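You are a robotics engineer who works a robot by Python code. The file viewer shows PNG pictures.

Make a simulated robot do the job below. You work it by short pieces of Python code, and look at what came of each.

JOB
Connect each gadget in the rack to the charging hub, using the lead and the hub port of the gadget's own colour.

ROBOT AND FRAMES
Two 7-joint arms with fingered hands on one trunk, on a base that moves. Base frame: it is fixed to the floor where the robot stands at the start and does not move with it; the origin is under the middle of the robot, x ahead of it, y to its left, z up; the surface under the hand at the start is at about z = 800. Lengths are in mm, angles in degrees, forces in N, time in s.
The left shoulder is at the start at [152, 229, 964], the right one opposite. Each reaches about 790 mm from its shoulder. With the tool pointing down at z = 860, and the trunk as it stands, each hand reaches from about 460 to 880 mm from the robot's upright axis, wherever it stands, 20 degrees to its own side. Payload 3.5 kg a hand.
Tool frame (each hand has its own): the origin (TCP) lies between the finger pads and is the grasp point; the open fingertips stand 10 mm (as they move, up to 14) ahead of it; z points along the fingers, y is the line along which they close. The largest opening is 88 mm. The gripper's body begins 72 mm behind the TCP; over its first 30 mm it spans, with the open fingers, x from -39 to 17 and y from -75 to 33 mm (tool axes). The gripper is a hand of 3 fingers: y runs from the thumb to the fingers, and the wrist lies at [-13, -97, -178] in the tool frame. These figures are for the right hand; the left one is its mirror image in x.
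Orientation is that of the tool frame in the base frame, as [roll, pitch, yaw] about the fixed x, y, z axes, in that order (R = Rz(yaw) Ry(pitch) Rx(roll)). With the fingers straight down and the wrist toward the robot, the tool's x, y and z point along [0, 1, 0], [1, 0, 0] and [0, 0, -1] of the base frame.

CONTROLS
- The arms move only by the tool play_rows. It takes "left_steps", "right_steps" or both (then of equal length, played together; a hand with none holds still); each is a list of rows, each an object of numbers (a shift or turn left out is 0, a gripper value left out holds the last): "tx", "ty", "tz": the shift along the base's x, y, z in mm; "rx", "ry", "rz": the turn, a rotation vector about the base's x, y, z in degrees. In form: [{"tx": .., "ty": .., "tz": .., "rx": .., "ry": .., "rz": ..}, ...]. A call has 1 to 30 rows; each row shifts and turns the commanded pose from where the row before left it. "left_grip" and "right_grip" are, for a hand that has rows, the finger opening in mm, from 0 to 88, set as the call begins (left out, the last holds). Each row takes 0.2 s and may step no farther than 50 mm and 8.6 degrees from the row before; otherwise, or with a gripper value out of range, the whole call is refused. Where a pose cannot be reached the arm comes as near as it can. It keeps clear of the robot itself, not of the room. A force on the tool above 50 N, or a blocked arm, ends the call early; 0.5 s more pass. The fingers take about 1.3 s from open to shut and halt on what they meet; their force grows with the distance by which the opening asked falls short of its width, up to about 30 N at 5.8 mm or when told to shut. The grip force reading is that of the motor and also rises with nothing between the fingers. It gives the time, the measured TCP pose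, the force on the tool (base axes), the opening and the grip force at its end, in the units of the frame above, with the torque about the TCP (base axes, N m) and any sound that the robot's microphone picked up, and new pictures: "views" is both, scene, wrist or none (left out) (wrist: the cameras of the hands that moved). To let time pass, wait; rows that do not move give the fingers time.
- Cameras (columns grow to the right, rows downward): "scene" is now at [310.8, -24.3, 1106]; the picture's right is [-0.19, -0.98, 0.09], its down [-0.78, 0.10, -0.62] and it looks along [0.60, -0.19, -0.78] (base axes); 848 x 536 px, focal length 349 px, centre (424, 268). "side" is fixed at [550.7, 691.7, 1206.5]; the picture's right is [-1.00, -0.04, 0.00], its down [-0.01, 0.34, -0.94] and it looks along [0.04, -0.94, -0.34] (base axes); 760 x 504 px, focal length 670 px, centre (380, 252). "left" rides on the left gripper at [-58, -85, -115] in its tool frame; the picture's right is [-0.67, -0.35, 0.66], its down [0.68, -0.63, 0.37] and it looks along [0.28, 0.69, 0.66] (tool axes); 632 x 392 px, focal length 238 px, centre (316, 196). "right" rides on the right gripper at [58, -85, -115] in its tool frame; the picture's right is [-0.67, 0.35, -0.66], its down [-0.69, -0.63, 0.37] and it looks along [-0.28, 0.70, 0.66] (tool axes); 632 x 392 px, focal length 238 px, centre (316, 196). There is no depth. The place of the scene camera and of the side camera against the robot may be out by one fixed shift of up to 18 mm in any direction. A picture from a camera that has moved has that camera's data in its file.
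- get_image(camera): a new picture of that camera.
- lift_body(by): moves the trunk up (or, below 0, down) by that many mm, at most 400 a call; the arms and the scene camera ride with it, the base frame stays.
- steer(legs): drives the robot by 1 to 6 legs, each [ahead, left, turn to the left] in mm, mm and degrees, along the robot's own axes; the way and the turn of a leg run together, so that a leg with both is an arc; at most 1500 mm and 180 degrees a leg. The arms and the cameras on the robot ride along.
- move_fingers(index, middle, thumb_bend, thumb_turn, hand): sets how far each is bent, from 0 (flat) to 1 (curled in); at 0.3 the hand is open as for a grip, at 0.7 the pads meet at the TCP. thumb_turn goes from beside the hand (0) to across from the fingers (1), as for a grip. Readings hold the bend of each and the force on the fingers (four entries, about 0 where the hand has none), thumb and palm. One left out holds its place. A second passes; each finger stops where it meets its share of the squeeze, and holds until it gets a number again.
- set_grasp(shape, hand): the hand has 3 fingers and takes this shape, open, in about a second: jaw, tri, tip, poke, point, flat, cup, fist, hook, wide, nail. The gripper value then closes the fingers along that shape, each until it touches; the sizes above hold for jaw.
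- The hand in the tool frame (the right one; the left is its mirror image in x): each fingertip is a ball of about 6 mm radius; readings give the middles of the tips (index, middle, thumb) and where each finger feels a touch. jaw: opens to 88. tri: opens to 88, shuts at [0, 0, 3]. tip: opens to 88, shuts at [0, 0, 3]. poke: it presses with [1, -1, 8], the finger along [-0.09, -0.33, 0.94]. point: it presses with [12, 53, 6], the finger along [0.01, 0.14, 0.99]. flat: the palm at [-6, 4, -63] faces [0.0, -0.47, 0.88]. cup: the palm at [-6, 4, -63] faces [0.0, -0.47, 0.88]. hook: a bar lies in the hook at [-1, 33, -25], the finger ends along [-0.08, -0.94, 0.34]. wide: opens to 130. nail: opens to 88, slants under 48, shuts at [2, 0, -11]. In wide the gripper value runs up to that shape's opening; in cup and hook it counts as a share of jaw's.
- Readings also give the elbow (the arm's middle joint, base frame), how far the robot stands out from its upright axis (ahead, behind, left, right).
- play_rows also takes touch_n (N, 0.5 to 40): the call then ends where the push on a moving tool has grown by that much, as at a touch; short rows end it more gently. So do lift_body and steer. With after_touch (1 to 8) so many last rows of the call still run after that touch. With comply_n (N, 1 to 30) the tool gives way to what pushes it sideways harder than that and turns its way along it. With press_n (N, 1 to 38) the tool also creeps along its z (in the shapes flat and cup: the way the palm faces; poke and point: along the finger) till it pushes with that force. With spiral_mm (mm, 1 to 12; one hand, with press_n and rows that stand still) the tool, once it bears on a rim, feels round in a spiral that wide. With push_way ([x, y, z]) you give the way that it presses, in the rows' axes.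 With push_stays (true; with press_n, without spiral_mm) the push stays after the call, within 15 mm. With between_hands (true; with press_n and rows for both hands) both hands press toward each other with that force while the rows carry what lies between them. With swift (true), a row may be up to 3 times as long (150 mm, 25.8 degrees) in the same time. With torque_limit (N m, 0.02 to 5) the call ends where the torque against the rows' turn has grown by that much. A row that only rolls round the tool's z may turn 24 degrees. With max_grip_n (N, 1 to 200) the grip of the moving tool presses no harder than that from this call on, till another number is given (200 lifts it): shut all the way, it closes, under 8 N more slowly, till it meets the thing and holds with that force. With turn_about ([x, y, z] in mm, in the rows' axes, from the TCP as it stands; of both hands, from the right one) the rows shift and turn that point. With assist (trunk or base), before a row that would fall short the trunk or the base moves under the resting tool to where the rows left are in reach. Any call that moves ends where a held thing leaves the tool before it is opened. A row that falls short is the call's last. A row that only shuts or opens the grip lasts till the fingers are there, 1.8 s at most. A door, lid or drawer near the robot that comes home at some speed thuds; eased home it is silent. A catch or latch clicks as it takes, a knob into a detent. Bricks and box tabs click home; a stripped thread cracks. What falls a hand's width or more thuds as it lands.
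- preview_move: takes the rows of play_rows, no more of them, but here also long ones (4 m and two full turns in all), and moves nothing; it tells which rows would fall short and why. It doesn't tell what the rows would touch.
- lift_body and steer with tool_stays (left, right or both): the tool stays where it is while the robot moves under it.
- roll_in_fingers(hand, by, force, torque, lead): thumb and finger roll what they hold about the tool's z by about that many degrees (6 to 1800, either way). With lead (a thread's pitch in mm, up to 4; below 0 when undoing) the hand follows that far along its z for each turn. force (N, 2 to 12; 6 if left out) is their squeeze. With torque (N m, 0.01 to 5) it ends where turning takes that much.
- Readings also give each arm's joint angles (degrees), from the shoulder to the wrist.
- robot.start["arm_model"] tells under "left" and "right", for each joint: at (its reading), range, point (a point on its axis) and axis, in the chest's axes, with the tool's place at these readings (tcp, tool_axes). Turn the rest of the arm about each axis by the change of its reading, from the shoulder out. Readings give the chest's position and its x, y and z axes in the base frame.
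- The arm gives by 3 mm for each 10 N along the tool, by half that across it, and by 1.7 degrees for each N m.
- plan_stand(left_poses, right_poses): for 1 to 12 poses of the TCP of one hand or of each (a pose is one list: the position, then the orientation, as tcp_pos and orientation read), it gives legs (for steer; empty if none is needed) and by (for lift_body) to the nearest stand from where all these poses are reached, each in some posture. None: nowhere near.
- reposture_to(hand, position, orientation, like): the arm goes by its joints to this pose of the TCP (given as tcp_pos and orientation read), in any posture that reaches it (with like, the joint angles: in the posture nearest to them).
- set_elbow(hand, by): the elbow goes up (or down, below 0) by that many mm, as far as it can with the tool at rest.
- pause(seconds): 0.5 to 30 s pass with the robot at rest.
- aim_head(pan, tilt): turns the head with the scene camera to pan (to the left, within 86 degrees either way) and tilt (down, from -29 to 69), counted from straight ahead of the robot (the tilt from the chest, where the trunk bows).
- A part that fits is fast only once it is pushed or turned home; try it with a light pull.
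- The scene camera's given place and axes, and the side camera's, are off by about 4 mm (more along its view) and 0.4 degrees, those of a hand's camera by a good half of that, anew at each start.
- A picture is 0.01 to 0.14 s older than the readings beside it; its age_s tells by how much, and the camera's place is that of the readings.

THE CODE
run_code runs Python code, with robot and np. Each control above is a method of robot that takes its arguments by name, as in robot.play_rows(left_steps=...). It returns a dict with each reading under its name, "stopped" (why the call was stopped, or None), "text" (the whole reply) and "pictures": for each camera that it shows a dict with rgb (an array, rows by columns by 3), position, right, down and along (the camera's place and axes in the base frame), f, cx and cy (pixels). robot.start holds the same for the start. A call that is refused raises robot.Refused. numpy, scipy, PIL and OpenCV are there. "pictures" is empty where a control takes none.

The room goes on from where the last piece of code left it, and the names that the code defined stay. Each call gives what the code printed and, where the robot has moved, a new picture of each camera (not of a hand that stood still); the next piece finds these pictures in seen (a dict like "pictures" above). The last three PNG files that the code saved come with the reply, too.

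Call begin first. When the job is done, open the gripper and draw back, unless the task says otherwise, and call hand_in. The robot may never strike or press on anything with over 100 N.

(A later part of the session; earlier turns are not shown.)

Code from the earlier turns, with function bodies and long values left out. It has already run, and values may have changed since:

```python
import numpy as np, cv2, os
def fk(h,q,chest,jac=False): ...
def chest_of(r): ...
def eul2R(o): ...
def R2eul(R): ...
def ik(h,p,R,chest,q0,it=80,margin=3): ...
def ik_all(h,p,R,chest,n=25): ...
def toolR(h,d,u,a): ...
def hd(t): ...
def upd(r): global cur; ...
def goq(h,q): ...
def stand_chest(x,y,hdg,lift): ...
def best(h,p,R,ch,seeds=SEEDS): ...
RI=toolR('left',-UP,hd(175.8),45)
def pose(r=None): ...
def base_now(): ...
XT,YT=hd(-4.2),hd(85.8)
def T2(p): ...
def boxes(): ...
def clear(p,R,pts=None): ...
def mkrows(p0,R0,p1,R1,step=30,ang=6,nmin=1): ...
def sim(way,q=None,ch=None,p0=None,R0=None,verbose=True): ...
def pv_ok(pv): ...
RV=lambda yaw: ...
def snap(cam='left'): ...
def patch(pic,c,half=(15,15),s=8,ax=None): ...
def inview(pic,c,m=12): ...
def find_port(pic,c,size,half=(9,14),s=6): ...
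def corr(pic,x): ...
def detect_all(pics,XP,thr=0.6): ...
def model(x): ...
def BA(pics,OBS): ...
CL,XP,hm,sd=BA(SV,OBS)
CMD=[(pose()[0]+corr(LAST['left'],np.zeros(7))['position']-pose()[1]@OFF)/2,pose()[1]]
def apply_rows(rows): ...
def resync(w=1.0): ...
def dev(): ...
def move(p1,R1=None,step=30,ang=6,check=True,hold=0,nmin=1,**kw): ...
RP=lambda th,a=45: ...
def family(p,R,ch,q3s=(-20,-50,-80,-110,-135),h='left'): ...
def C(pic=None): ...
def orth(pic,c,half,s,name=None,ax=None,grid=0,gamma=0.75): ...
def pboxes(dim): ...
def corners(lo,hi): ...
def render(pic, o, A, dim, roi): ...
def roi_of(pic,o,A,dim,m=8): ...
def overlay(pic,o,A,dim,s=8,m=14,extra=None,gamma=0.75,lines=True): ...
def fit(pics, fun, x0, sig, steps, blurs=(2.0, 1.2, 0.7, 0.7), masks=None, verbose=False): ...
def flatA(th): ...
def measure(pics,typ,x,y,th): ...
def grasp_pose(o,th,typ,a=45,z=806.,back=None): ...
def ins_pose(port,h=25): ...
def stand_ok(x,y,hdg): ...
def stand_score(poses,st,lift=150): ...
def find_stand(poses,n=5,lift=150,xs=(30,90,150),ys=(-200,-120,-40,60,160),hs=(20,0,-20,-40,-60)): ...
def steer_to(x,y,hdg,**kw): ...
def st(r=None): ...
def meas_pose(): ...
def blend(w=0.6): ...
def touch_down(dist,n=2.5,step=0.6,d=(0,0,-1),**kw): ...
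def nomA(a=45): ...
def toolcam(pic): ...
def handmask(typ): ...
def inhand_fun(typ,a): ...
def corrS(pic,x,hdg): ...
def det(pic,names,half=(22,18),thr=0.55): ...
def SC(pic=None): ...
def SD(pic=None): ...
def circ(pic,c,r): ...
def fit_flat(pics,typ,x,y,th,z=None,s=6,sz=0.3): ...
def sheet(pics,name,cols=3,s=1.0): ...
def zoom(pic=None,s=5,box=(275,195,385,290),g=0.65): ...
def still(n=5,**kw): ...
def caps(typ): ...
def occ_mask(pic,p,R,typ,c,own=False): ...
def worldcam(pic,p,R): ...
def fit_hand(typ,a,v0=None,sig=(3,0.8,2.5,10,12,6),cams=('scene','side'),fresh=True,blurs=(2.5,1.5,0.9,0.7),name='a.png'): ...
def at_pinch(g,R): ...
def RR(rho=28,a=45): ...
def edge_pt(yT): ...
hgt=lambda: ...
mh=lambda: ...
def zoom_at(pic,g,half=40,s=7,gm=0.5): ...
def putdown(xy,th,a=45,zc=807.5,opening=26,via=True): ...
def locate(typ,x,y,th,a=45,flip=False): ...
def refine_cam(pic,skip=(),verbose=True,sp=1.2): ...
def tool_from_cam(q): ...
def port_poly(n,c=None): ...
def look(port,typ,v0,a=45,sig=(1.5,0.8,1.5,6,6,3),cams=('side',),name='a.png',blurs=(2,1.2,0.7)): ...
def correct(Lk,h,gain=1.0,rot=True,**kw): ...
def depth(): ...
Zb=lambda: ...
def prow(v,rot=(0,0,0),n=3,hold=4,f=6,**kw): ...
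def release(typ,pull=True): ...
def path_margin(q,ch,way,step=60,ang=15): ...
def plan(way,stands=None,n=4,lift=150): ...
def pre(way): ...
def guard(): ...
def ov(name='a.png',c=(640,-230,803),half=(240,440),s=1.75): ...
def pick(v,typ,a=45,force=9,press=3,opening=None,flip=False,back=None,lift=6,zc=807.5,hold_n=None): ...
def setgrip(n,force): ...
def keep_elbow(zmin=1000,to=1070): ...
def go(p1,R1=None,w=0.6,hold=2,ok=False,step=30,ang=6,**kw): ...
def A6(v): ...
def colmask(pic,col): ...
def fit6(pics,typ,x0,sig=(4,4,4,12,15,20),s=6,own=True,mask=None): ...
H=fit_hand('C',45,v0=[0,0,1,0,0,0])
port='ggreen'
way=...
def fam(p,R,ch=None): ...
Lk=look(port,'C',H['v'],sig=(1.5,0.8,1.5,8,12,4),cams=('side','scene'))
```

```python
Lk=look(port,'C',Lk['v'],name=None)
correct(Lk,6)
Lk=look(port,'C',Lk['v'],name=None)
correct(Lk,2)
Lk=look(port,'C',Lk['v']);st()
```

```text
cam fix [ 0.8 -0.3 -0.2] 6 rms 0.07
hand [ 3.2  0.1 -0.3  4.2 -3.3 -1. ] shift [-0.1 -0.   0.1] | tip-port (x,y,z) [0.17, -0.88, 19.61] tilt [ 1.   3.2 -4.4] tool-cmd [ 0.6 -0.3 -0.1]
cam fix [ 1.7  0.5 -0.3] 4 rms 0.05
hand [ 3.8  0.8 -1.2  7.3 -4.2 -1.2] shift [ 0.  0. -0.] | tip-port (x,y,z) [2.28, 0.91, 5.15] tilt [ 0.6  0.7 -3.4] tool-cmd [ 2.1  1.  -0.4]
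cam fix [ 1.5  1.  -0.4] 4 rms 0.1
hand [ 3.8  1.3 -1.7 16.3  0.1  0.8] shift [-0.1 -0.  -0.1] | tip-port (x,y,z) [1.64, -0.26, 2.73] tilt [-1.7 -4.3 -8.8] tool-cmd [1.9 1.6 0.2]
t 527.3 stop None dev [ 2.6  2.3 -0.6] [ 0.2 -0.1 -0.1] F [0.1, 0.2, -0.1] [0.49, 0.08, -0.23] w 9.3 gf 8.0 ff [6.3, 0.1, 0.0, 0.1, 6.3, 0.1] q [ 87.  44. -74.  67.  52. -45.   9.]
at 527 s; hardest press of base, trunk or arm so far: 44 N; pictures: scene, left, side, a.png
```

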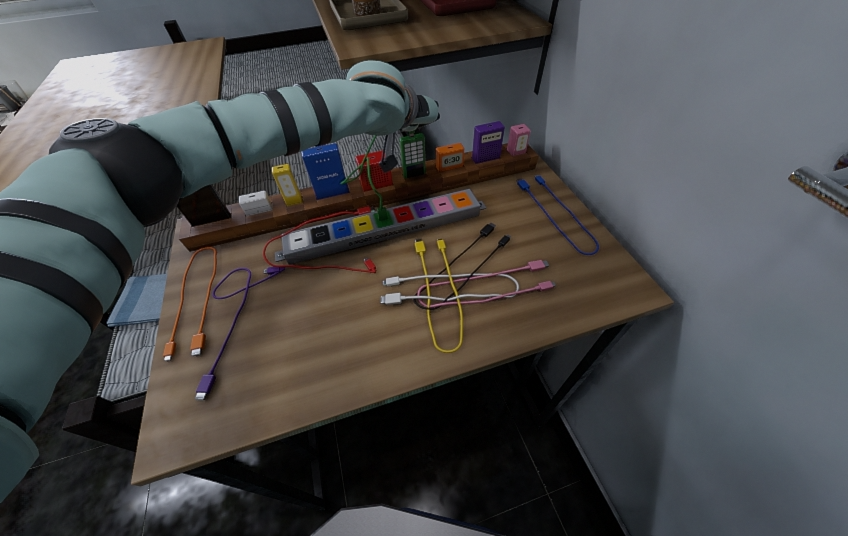

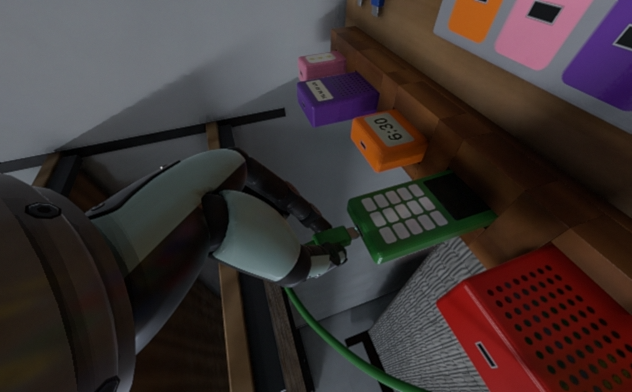

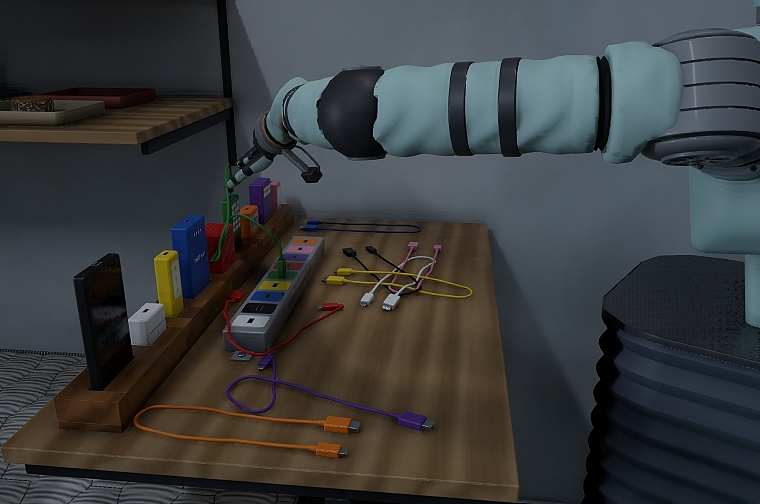

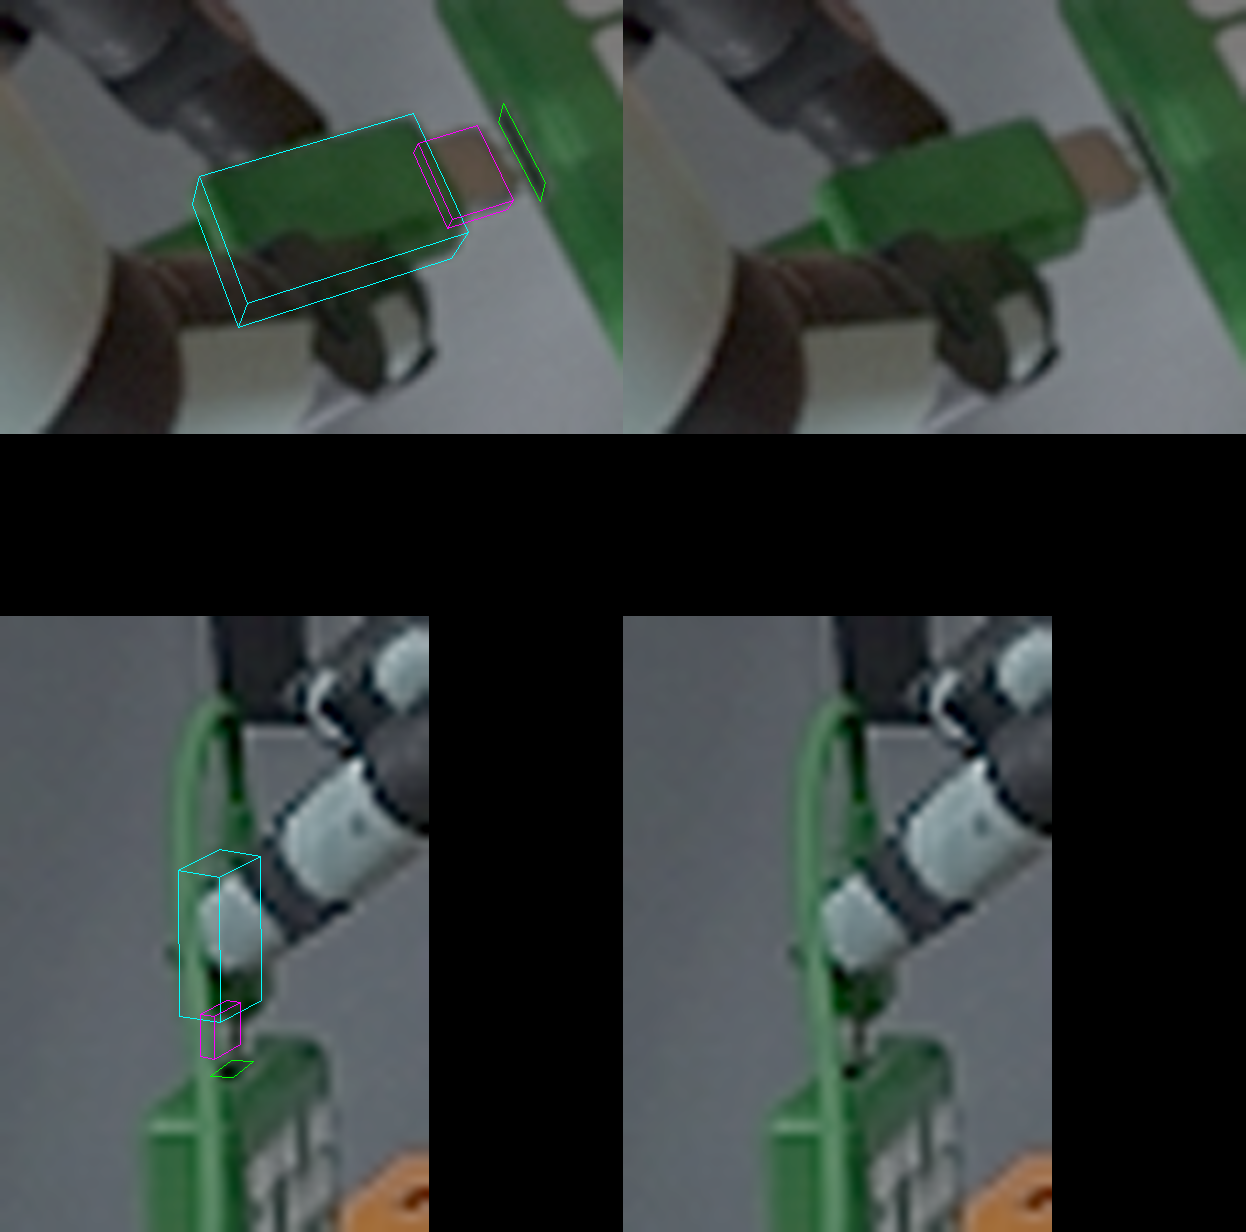

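```python
print(cur['left_fingertips']);print(cur['text'][:2500])
v0=np.array([2.2,-0.6,0.8,0.5,-3,-0.8])
Lk=look(port,'C',v0,sig=(1.0,0.25,1.0,2,5,2),name=None,blurs=(1.2,0.7))
correct(Lk,2.5)
Lk=look(port,'C',v0,sig=(1.0,0.25,1.0,2,5,2),blurs=(1.2,0.7));st()
```

```text
[[-1.4, 9.1, 3.0], [6.8, -2.2, -48.8], [-1.9, -12.6, 1.3]]
time_s: 527.3
left_tcp_pos: [821.3, -342.2, 947.4]
left_orientation: [177.8, -49.0, 5.0]
left_ft_force: [0.1, 0.2, -0.1]
left_mean force: [0.49, 0.08, -0.23]
left_wrist_torque: [0.0, 0.01, 0.0]
left_width: 9.3
left_grasp_force: 8.0
left_shape: tip
left_bend: [0.67, 1.0, 0.65, 1.0]
left_finger forces: [6.3, 0.1, 0.0, 0.1, 6.3, 0.1]
left_fingertips: [[-1.4, 9.1, 3.0], [6.8, -2.2, -48.8], [-1.9, -12.6, 1.3]]
left_touch: [[-2.1, 6.1, 4.1], -, [-1.8, -6.9, 2.3]]
left_joint angles: [86.9, 44.0, -74.5, 66.6, 52.5, -44.9, 9.2]
left_elbow: [582.8, 17.4, 1107.1]
right_tcp_pos: [-59.3, -313.4, 339.3]
right_orientation: [-135.9, 2.8, 30.1]
right_ft_force: [-0.1, -0.4, -0.9]
right_mean force: [0.08, 0.16, -0.26]
right_wrist_torque: [0.0, 0.02, 0.0]
right_width: 20.0
right_grasp_force: 0.0
right_shape: tip
right_bend: [0.6, 0.93, 0.61, 1.0]
right_finger forces: [0.1, 0.0, 0.1, 0.1, 0.0, 0.0]
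right_fingertips: [[0.4, 15.7, 3.6], [-7.8, -2.6, -39.0], [0.1, -17.0, 2.7]]
right_joint angles: [-1.9, 8.2, -2.0, 25.4, 29.4, -26.1, 13.1]
right_elbow: [-48.6, -311.7, 818.2]
left joints allow a turn about the tool's z of: [50.0, -110.0]
trunk travel left (down, up): [-200.0, 255.0]
robot x, y, heading: [90.0, -55.4, -34.3]
stands out: [780.0, 248.0, 411.0, 371.0]
chest position: [108.5, -71.8, 1121.3]
chest axes: [[0.8126, -0.5564, -0.1733], [0.565, 0.8251, 0.0001], [0.1429, -0.0979, 0.9849]]
head pan, tilt: [12.1, 42.0]
hardest press of base, trunk or arm so far: 44 N
stops so far: 1
cam fix [ 1.5  1.1 -0.5] 5 rms 0.14
hand [ 2.8 -0.5  0.9 -0.9 -0.9  1.3] shift [-0.3 -0.1  0. ] | tip-port (x,y,z) [-1.61, 1.02, 3.49] tilt [-2.8 -3.1  8.4] tool-cmd [1.9 1.7 0.3]
cam fix [1.6 1.4 0.4] 7 rms 0.08
hand [ 2.8 -0.6  0.7  0.9 -2.5 -0.4] shift [-0.1 -0.1  0.2] | tip-port (x,y,z) [-0.72, 0.64, 3.07] tilt [ 1.5  1.9 -1.7] tool-cmd [1.6 1.9 0.9]
t 528.5 stop None dev [1.3 2.4 0.6] [-0.2  0.3  0.2] F [-0.8, 1.2, -0.5] [0.0, 0.05, -0.49] w 9.3 gf 7.8 ff [6.2, 0.0, 0.0, 0.0, 6.3, 0.0] q [ 90.  45. -79.  62.  73. -37. -14.]
at 529 s; hardest press of base, trunk or arm so far: 44 N; pictures: scene, left, side, a.png
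```

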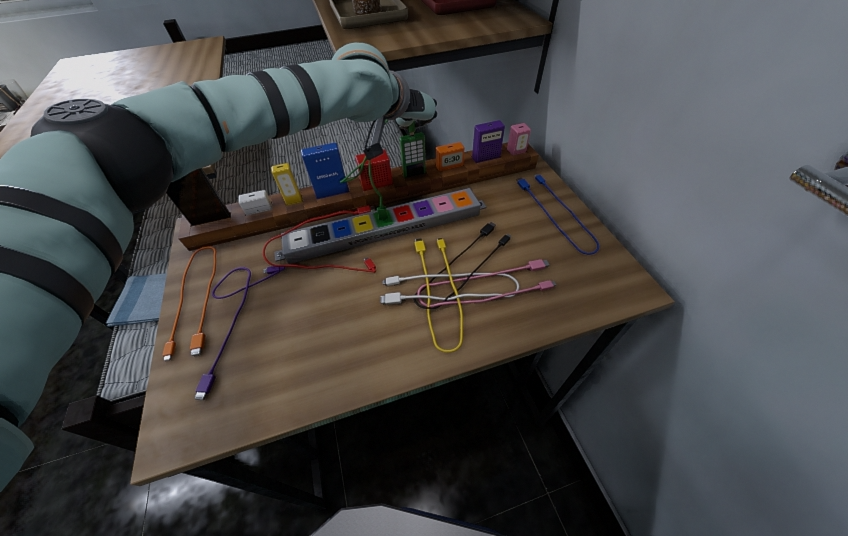

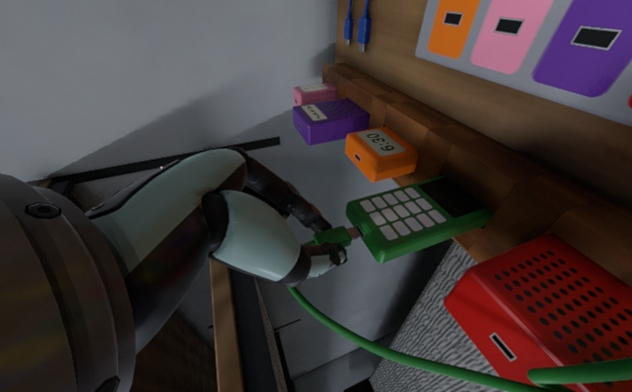

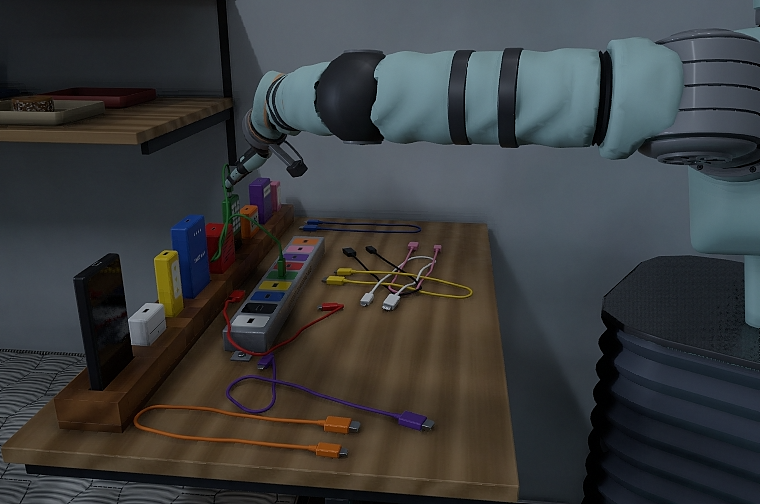

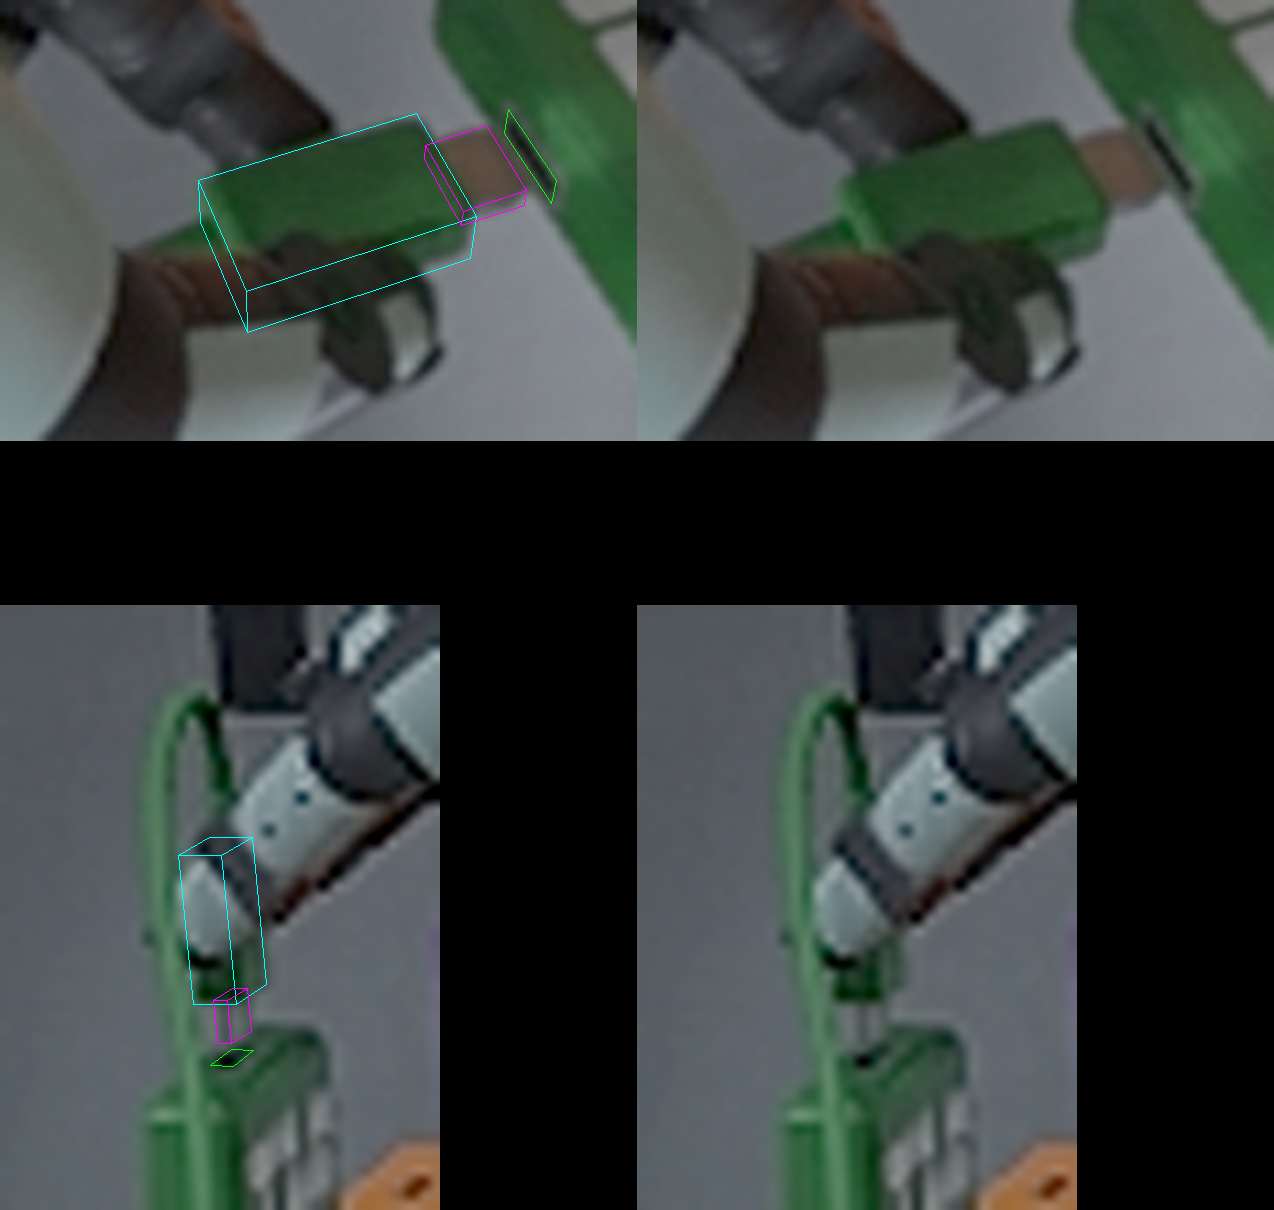

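```python
correct(Lk,2)
Lk=look(port,'C',v0,sig=(1.0,0.25,1.0,2,5,2),blurs=(1.2,0.7),name=None)
z_ref=meas_pose()[0][2]-Lk['e'][2]
r=touch_down(8,n=2,step=0.4);st();print('depth',depth())
Lk=look(port,'C',v0,sig=(1.0,0.25,1.0,2,5,2),blurs=(1.2,0.7))
```

```text
cam fix [1.2 1.2 0.1] 6 rms 0.29
hand [ 2.7 -0.4  0.5  2.3  1.1  0.4] shift [-0.1 -0.   0. ] | tip-port (x,y,z) [1.05, -0.49, 1.53] tilt [-0.9 -3.8 -1.6] tool-cmd [1.2 1.8 0.2]
t 531.5 stop stopped in row 9 (left hand): the force on the tool changed by as much as was asked; the commanded pose now lies on the row's line, as far along as the tool got dev [ 1.4  1.6 -0. ] [-0.1  0.1 -0.3] F [0.6, 0.0, -0.2]  w 9.3 gf 8.3 ff [6.4, 0.0, 0.1, 0.1, 6.7, 0.0] q [ 89.  45. -78.  64.  63. -36.  -6.] 
depth -0.1
cam fix [ 1.6  1.4 -0.4] 4 rms 0.17
hand [ 2.6 -0.5  0.4  0.8 -0.3 -1. ] shift [-0.2 -0.1  0. ] | tip-port (x,y,z) [0.77, -1.13, -0.03] tilt [ 0.5 -2.7 -0. ] tool-cmd [1.2 0.7 0.1]
at 531 s; hardest press of base, trunk or arm so far: 44 N; pictures: scene, left, side, a.png
```

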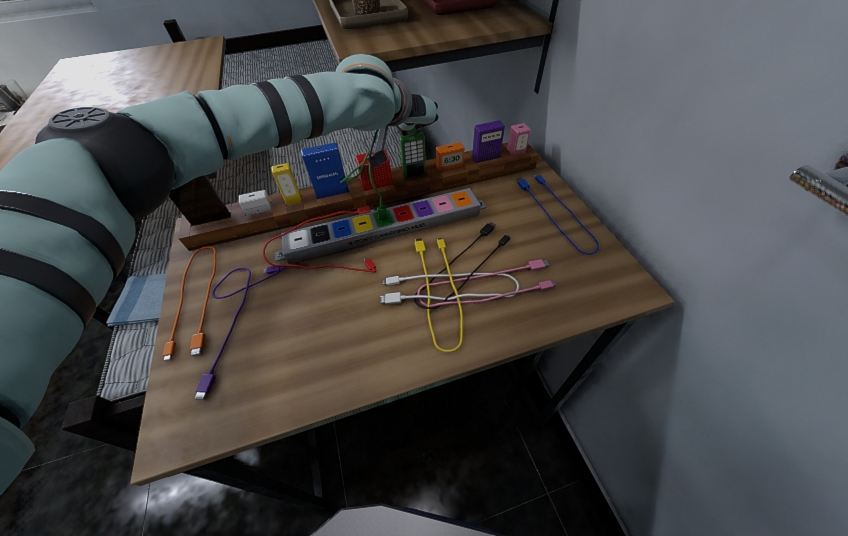

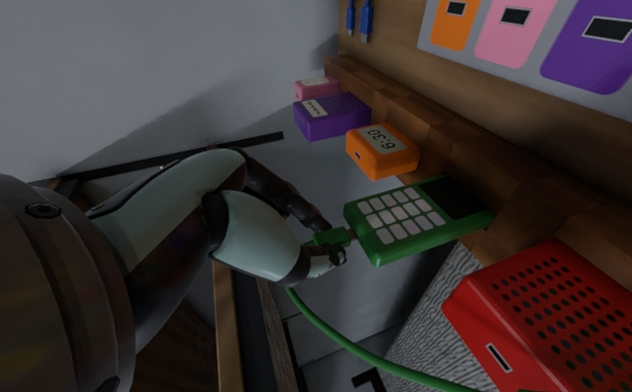

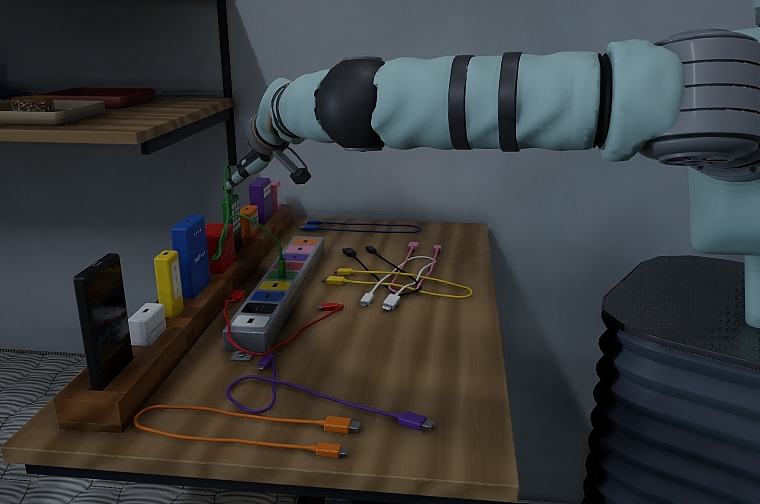

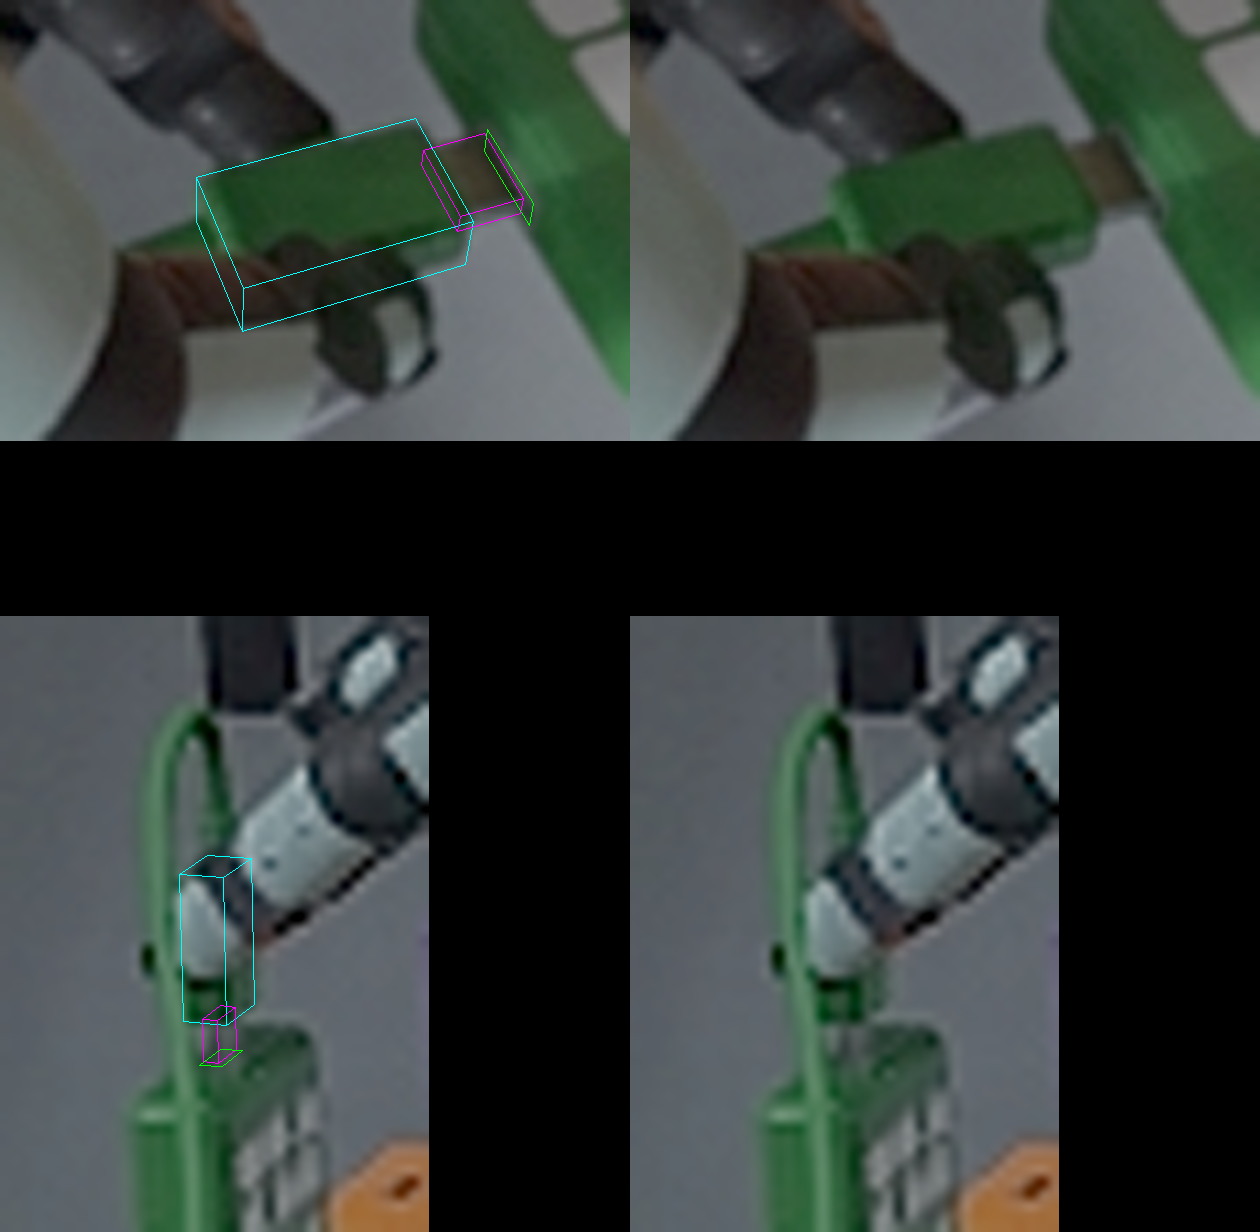

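```python
def peck(offs,thr=1.1,n=2,dist=7,base=None):
    base=CMD[0].copy() if base is None else base;out=[]
    for dx,dy in offs:
        p=base+XT*dx+YT*dy;p[2]=z_ref+1.8
        move(CMD[0]*[1,1,0]+[0,0,p[2]],step=2,check=False,views='none')
        move(p,step=1,hold=2,check=False,views='none')
        r=touch_down(dist,n=n,step=0.4)
        r2=still(2);d=(depth()+round(z_ref-pose(r)[0][2],1))/2 if False else depth()
        print('peck',dx,dy,'depth',d,'F',r2.get('left_mean force'),'' if r['stopped'] else 'free');out.append(d)
        if d>thr: return True
    return False
z_ref=meas_pose()[0][2]
pb=CMD[0].copy()
ok=peck([(-0.4,0.9),(-1.1,1.2),(0.3,0.6)],base=pb)
Lk=look(port,'C',v0,sig=(1.0,0.25,1.0,2,5,2),blurs=(1.2,0.7))
```

```text
peck -0.4 0.9 depth -0.2 F [0.16, -0.05, -0.22] 
peck -1.1 1.2 depth 0.6 F [0.07, -0.23, 1.12] 
peck 0.3 0.6 depth -0.5 F [-0.22, 0.21, 0.15] 
cam fix [ 1.3  0.4 -0.1] 5 rms 0.31
hand [ 2.7 -0.4  0.5  0.7 -1.2 -0.9] shift [-0. -0.  0.] | tip-port (x,y,z) [1.45, -1.03, 0.14] tilt [ 0.5 -1.7 -0. ] tool-cmd [ 1.9  0.2 -0. ]
at 544 s; hardest press of base, trunk or arm so far: 44 N; pictures: scene, side, a.png
```

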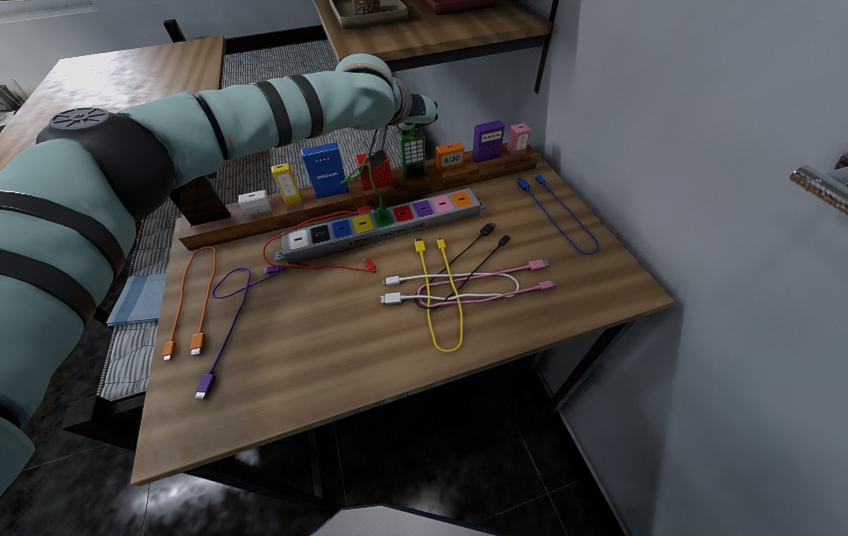

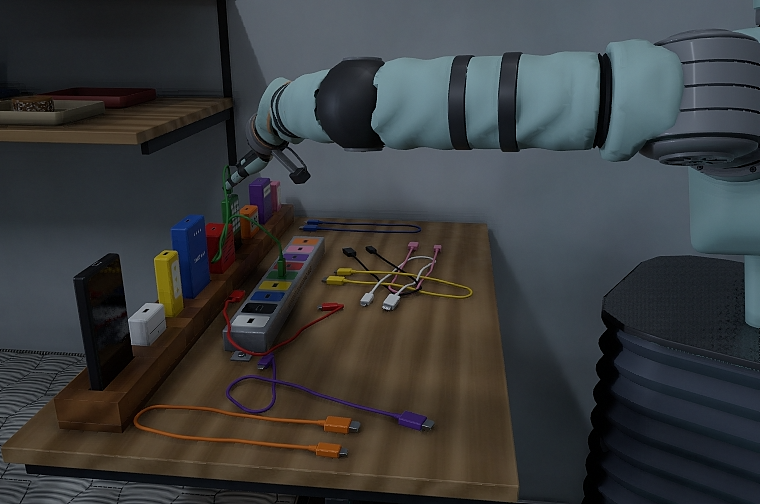

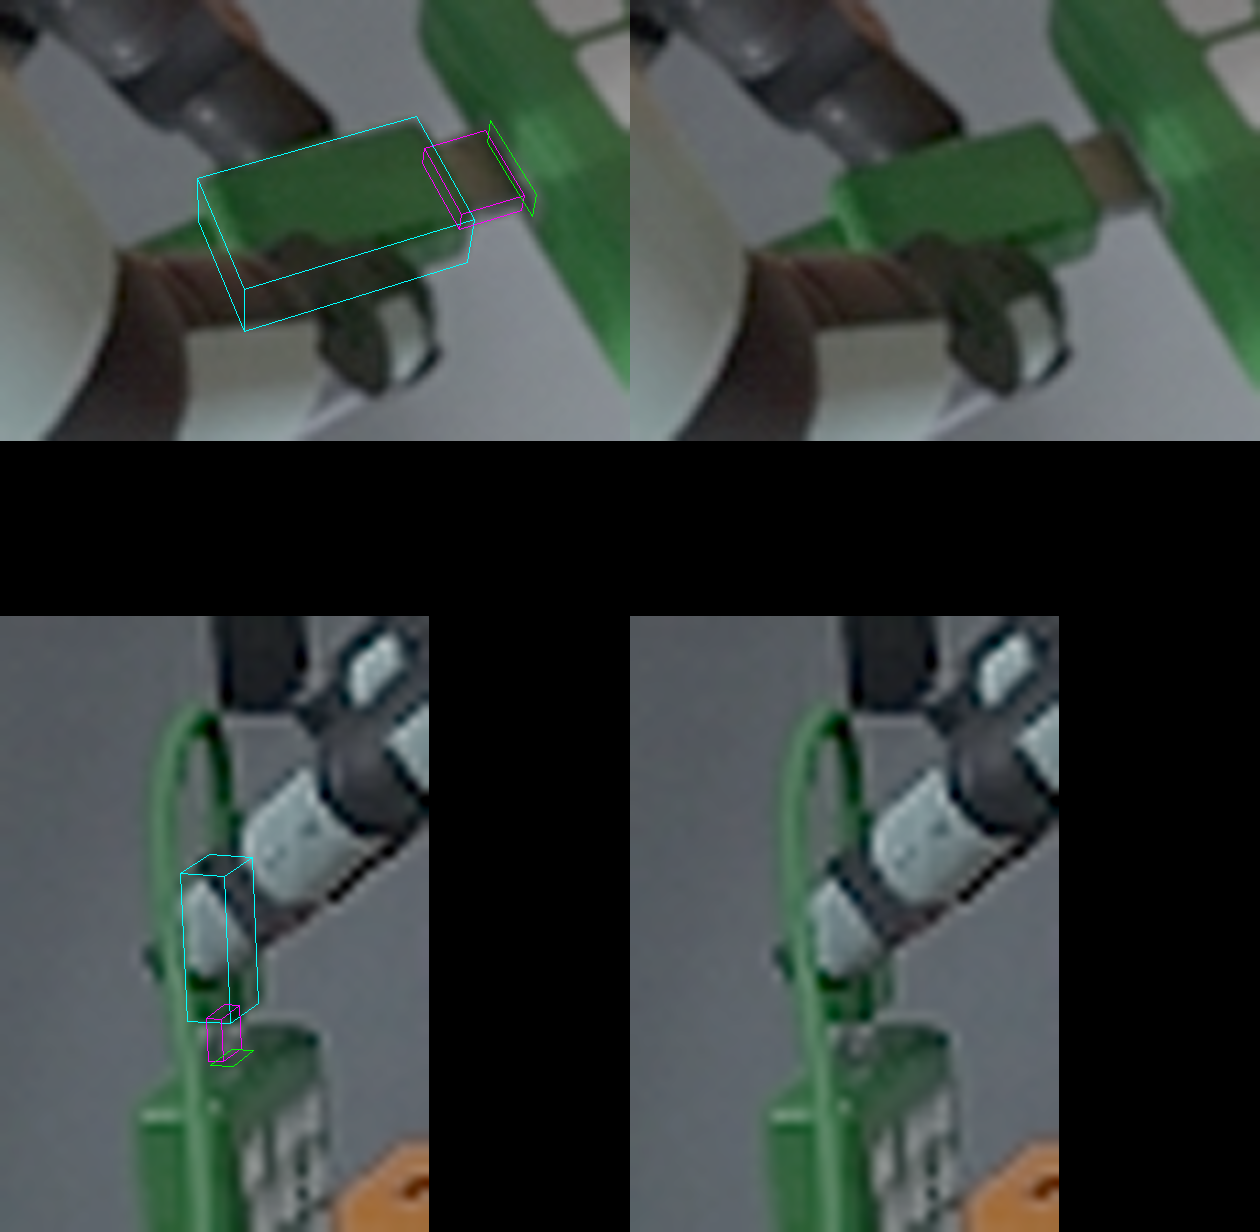

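```python
ok=peck([(-1.2,1.6),(-2.0,1.8)],base=pb)
Lk=look(port,'C',v0,sig=(1.0,0.25,1.0,2,5,2),blurs=(1.2,0.7))
```

```text
peck -1.2 1.6 depth 1.3 F [0.46, -0.17, 1.0] 
cam fix [1.2 0.7 0.6] 6 rms 0.06
hand [ 1.6 -0.3  0.8 -0.5  5.2  0.3] shift [-0.2 -0.1  0.1] | tip-port (x,y,z) [0.13, -0.21, 0.29] tilt [-1.2 -8.   1.3] tool-cmd [0.5 0.6 0.7]
at 548 s; hardest press of base, trunk or arm so far: 44 N; pictures: scene, side, a.png
```

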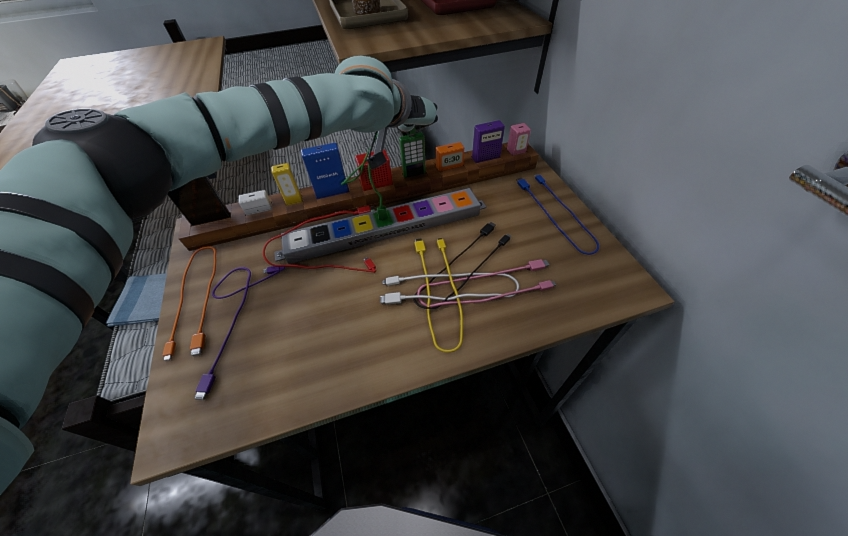

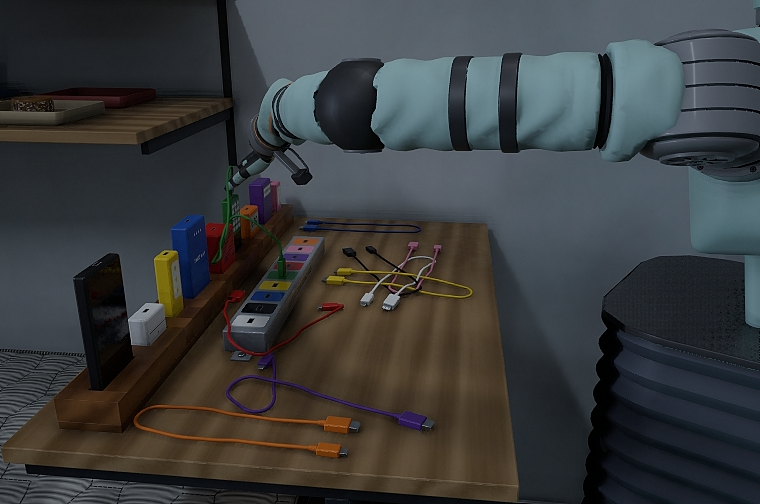

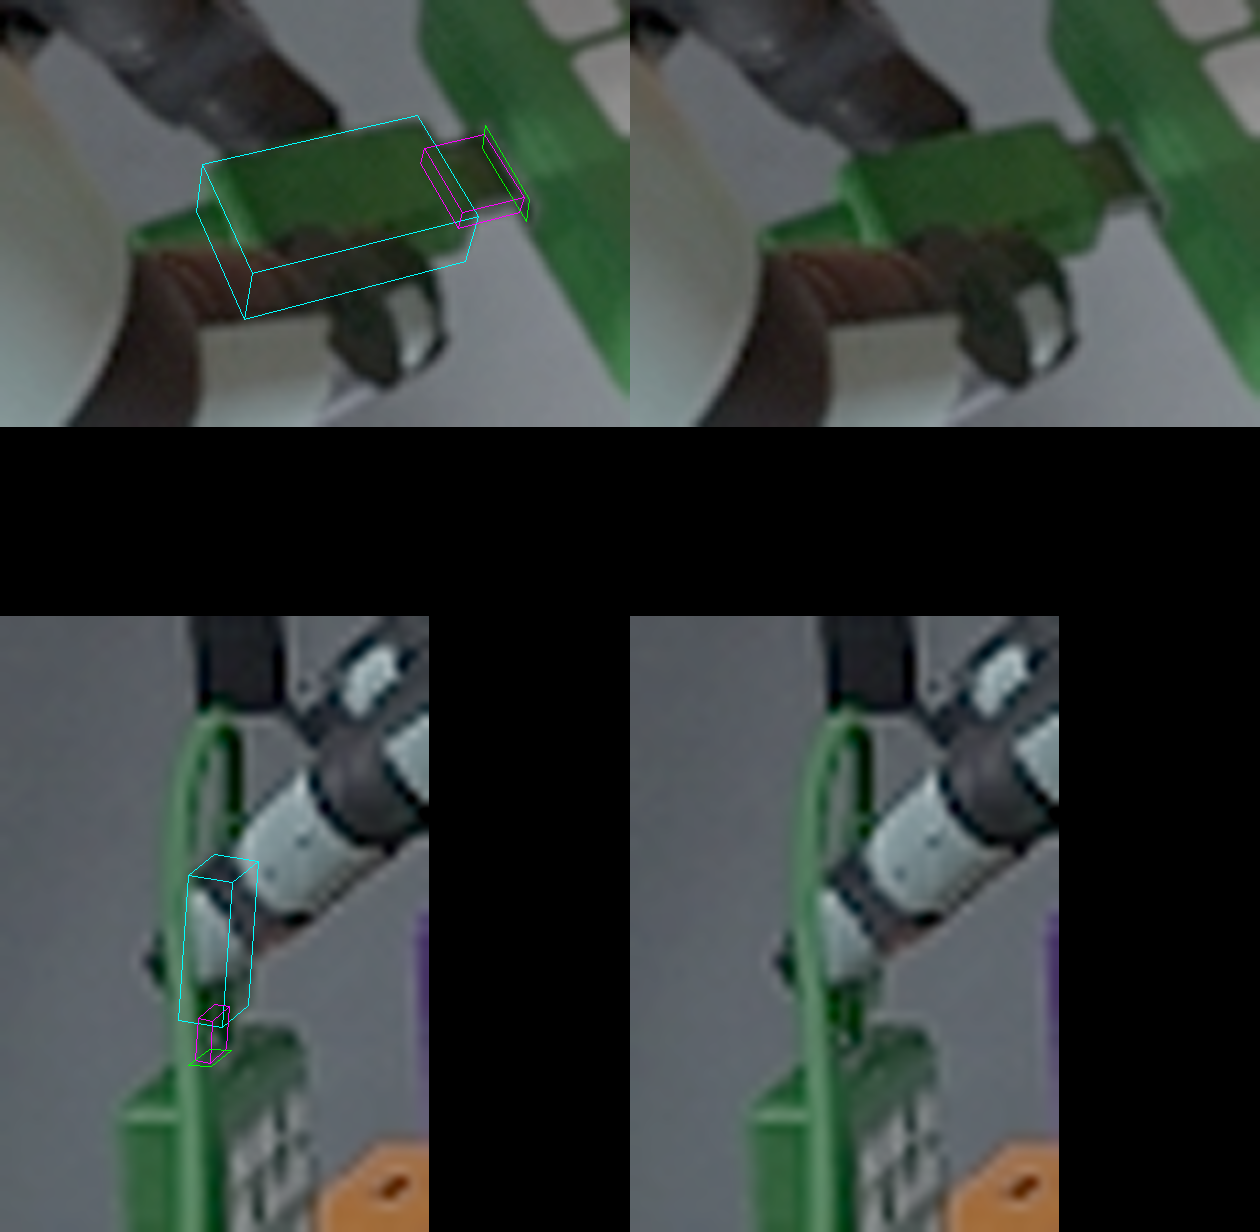

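```python
ims=[Zb()]
prow(XT*1.2,f=2.5,hold=3);ims.append(Zb())
prow(XT*1.2,f=3,hold=3);ims.append(Zb())
Lk=look(port,'C',v0,sig=(1.5,0.25,1.0,2,6,2),blurs=(1.2,0.7),name=None)
sheet(ims+[Lk['ims'][0],Lk['ims'][2],Lk['ims'][3]],'a.png',3);print(cur['left_touch'] if 'left_touch' in cur else '')
```

```text
depth 1.5 F [-0.37, -0.72, 2.73] ff 7.3  
  depth 2.1 F [-0.32, -0.47, 2.45] ff 7.4  
cam fix [ 0.2  0.9 -1.3] 5 rms 0.07
hand [ 0.7 -0.4  0.5 -0.5 11.2  1.7] shift [0. 0. 0.] | tip-port (x,y,z) [3.33, 0.42, -0.13] tilt [ -3.  -14.    1.1] tool-cmd [-0.7  1.6 -1. ]
[[0.0, 6.5, 2.3], None, [-0.6, -7.2, 1.4]]
at 551 s; hardest press of base, trunk or arm so far: 44 N; pictures: scene, side, a.png
```

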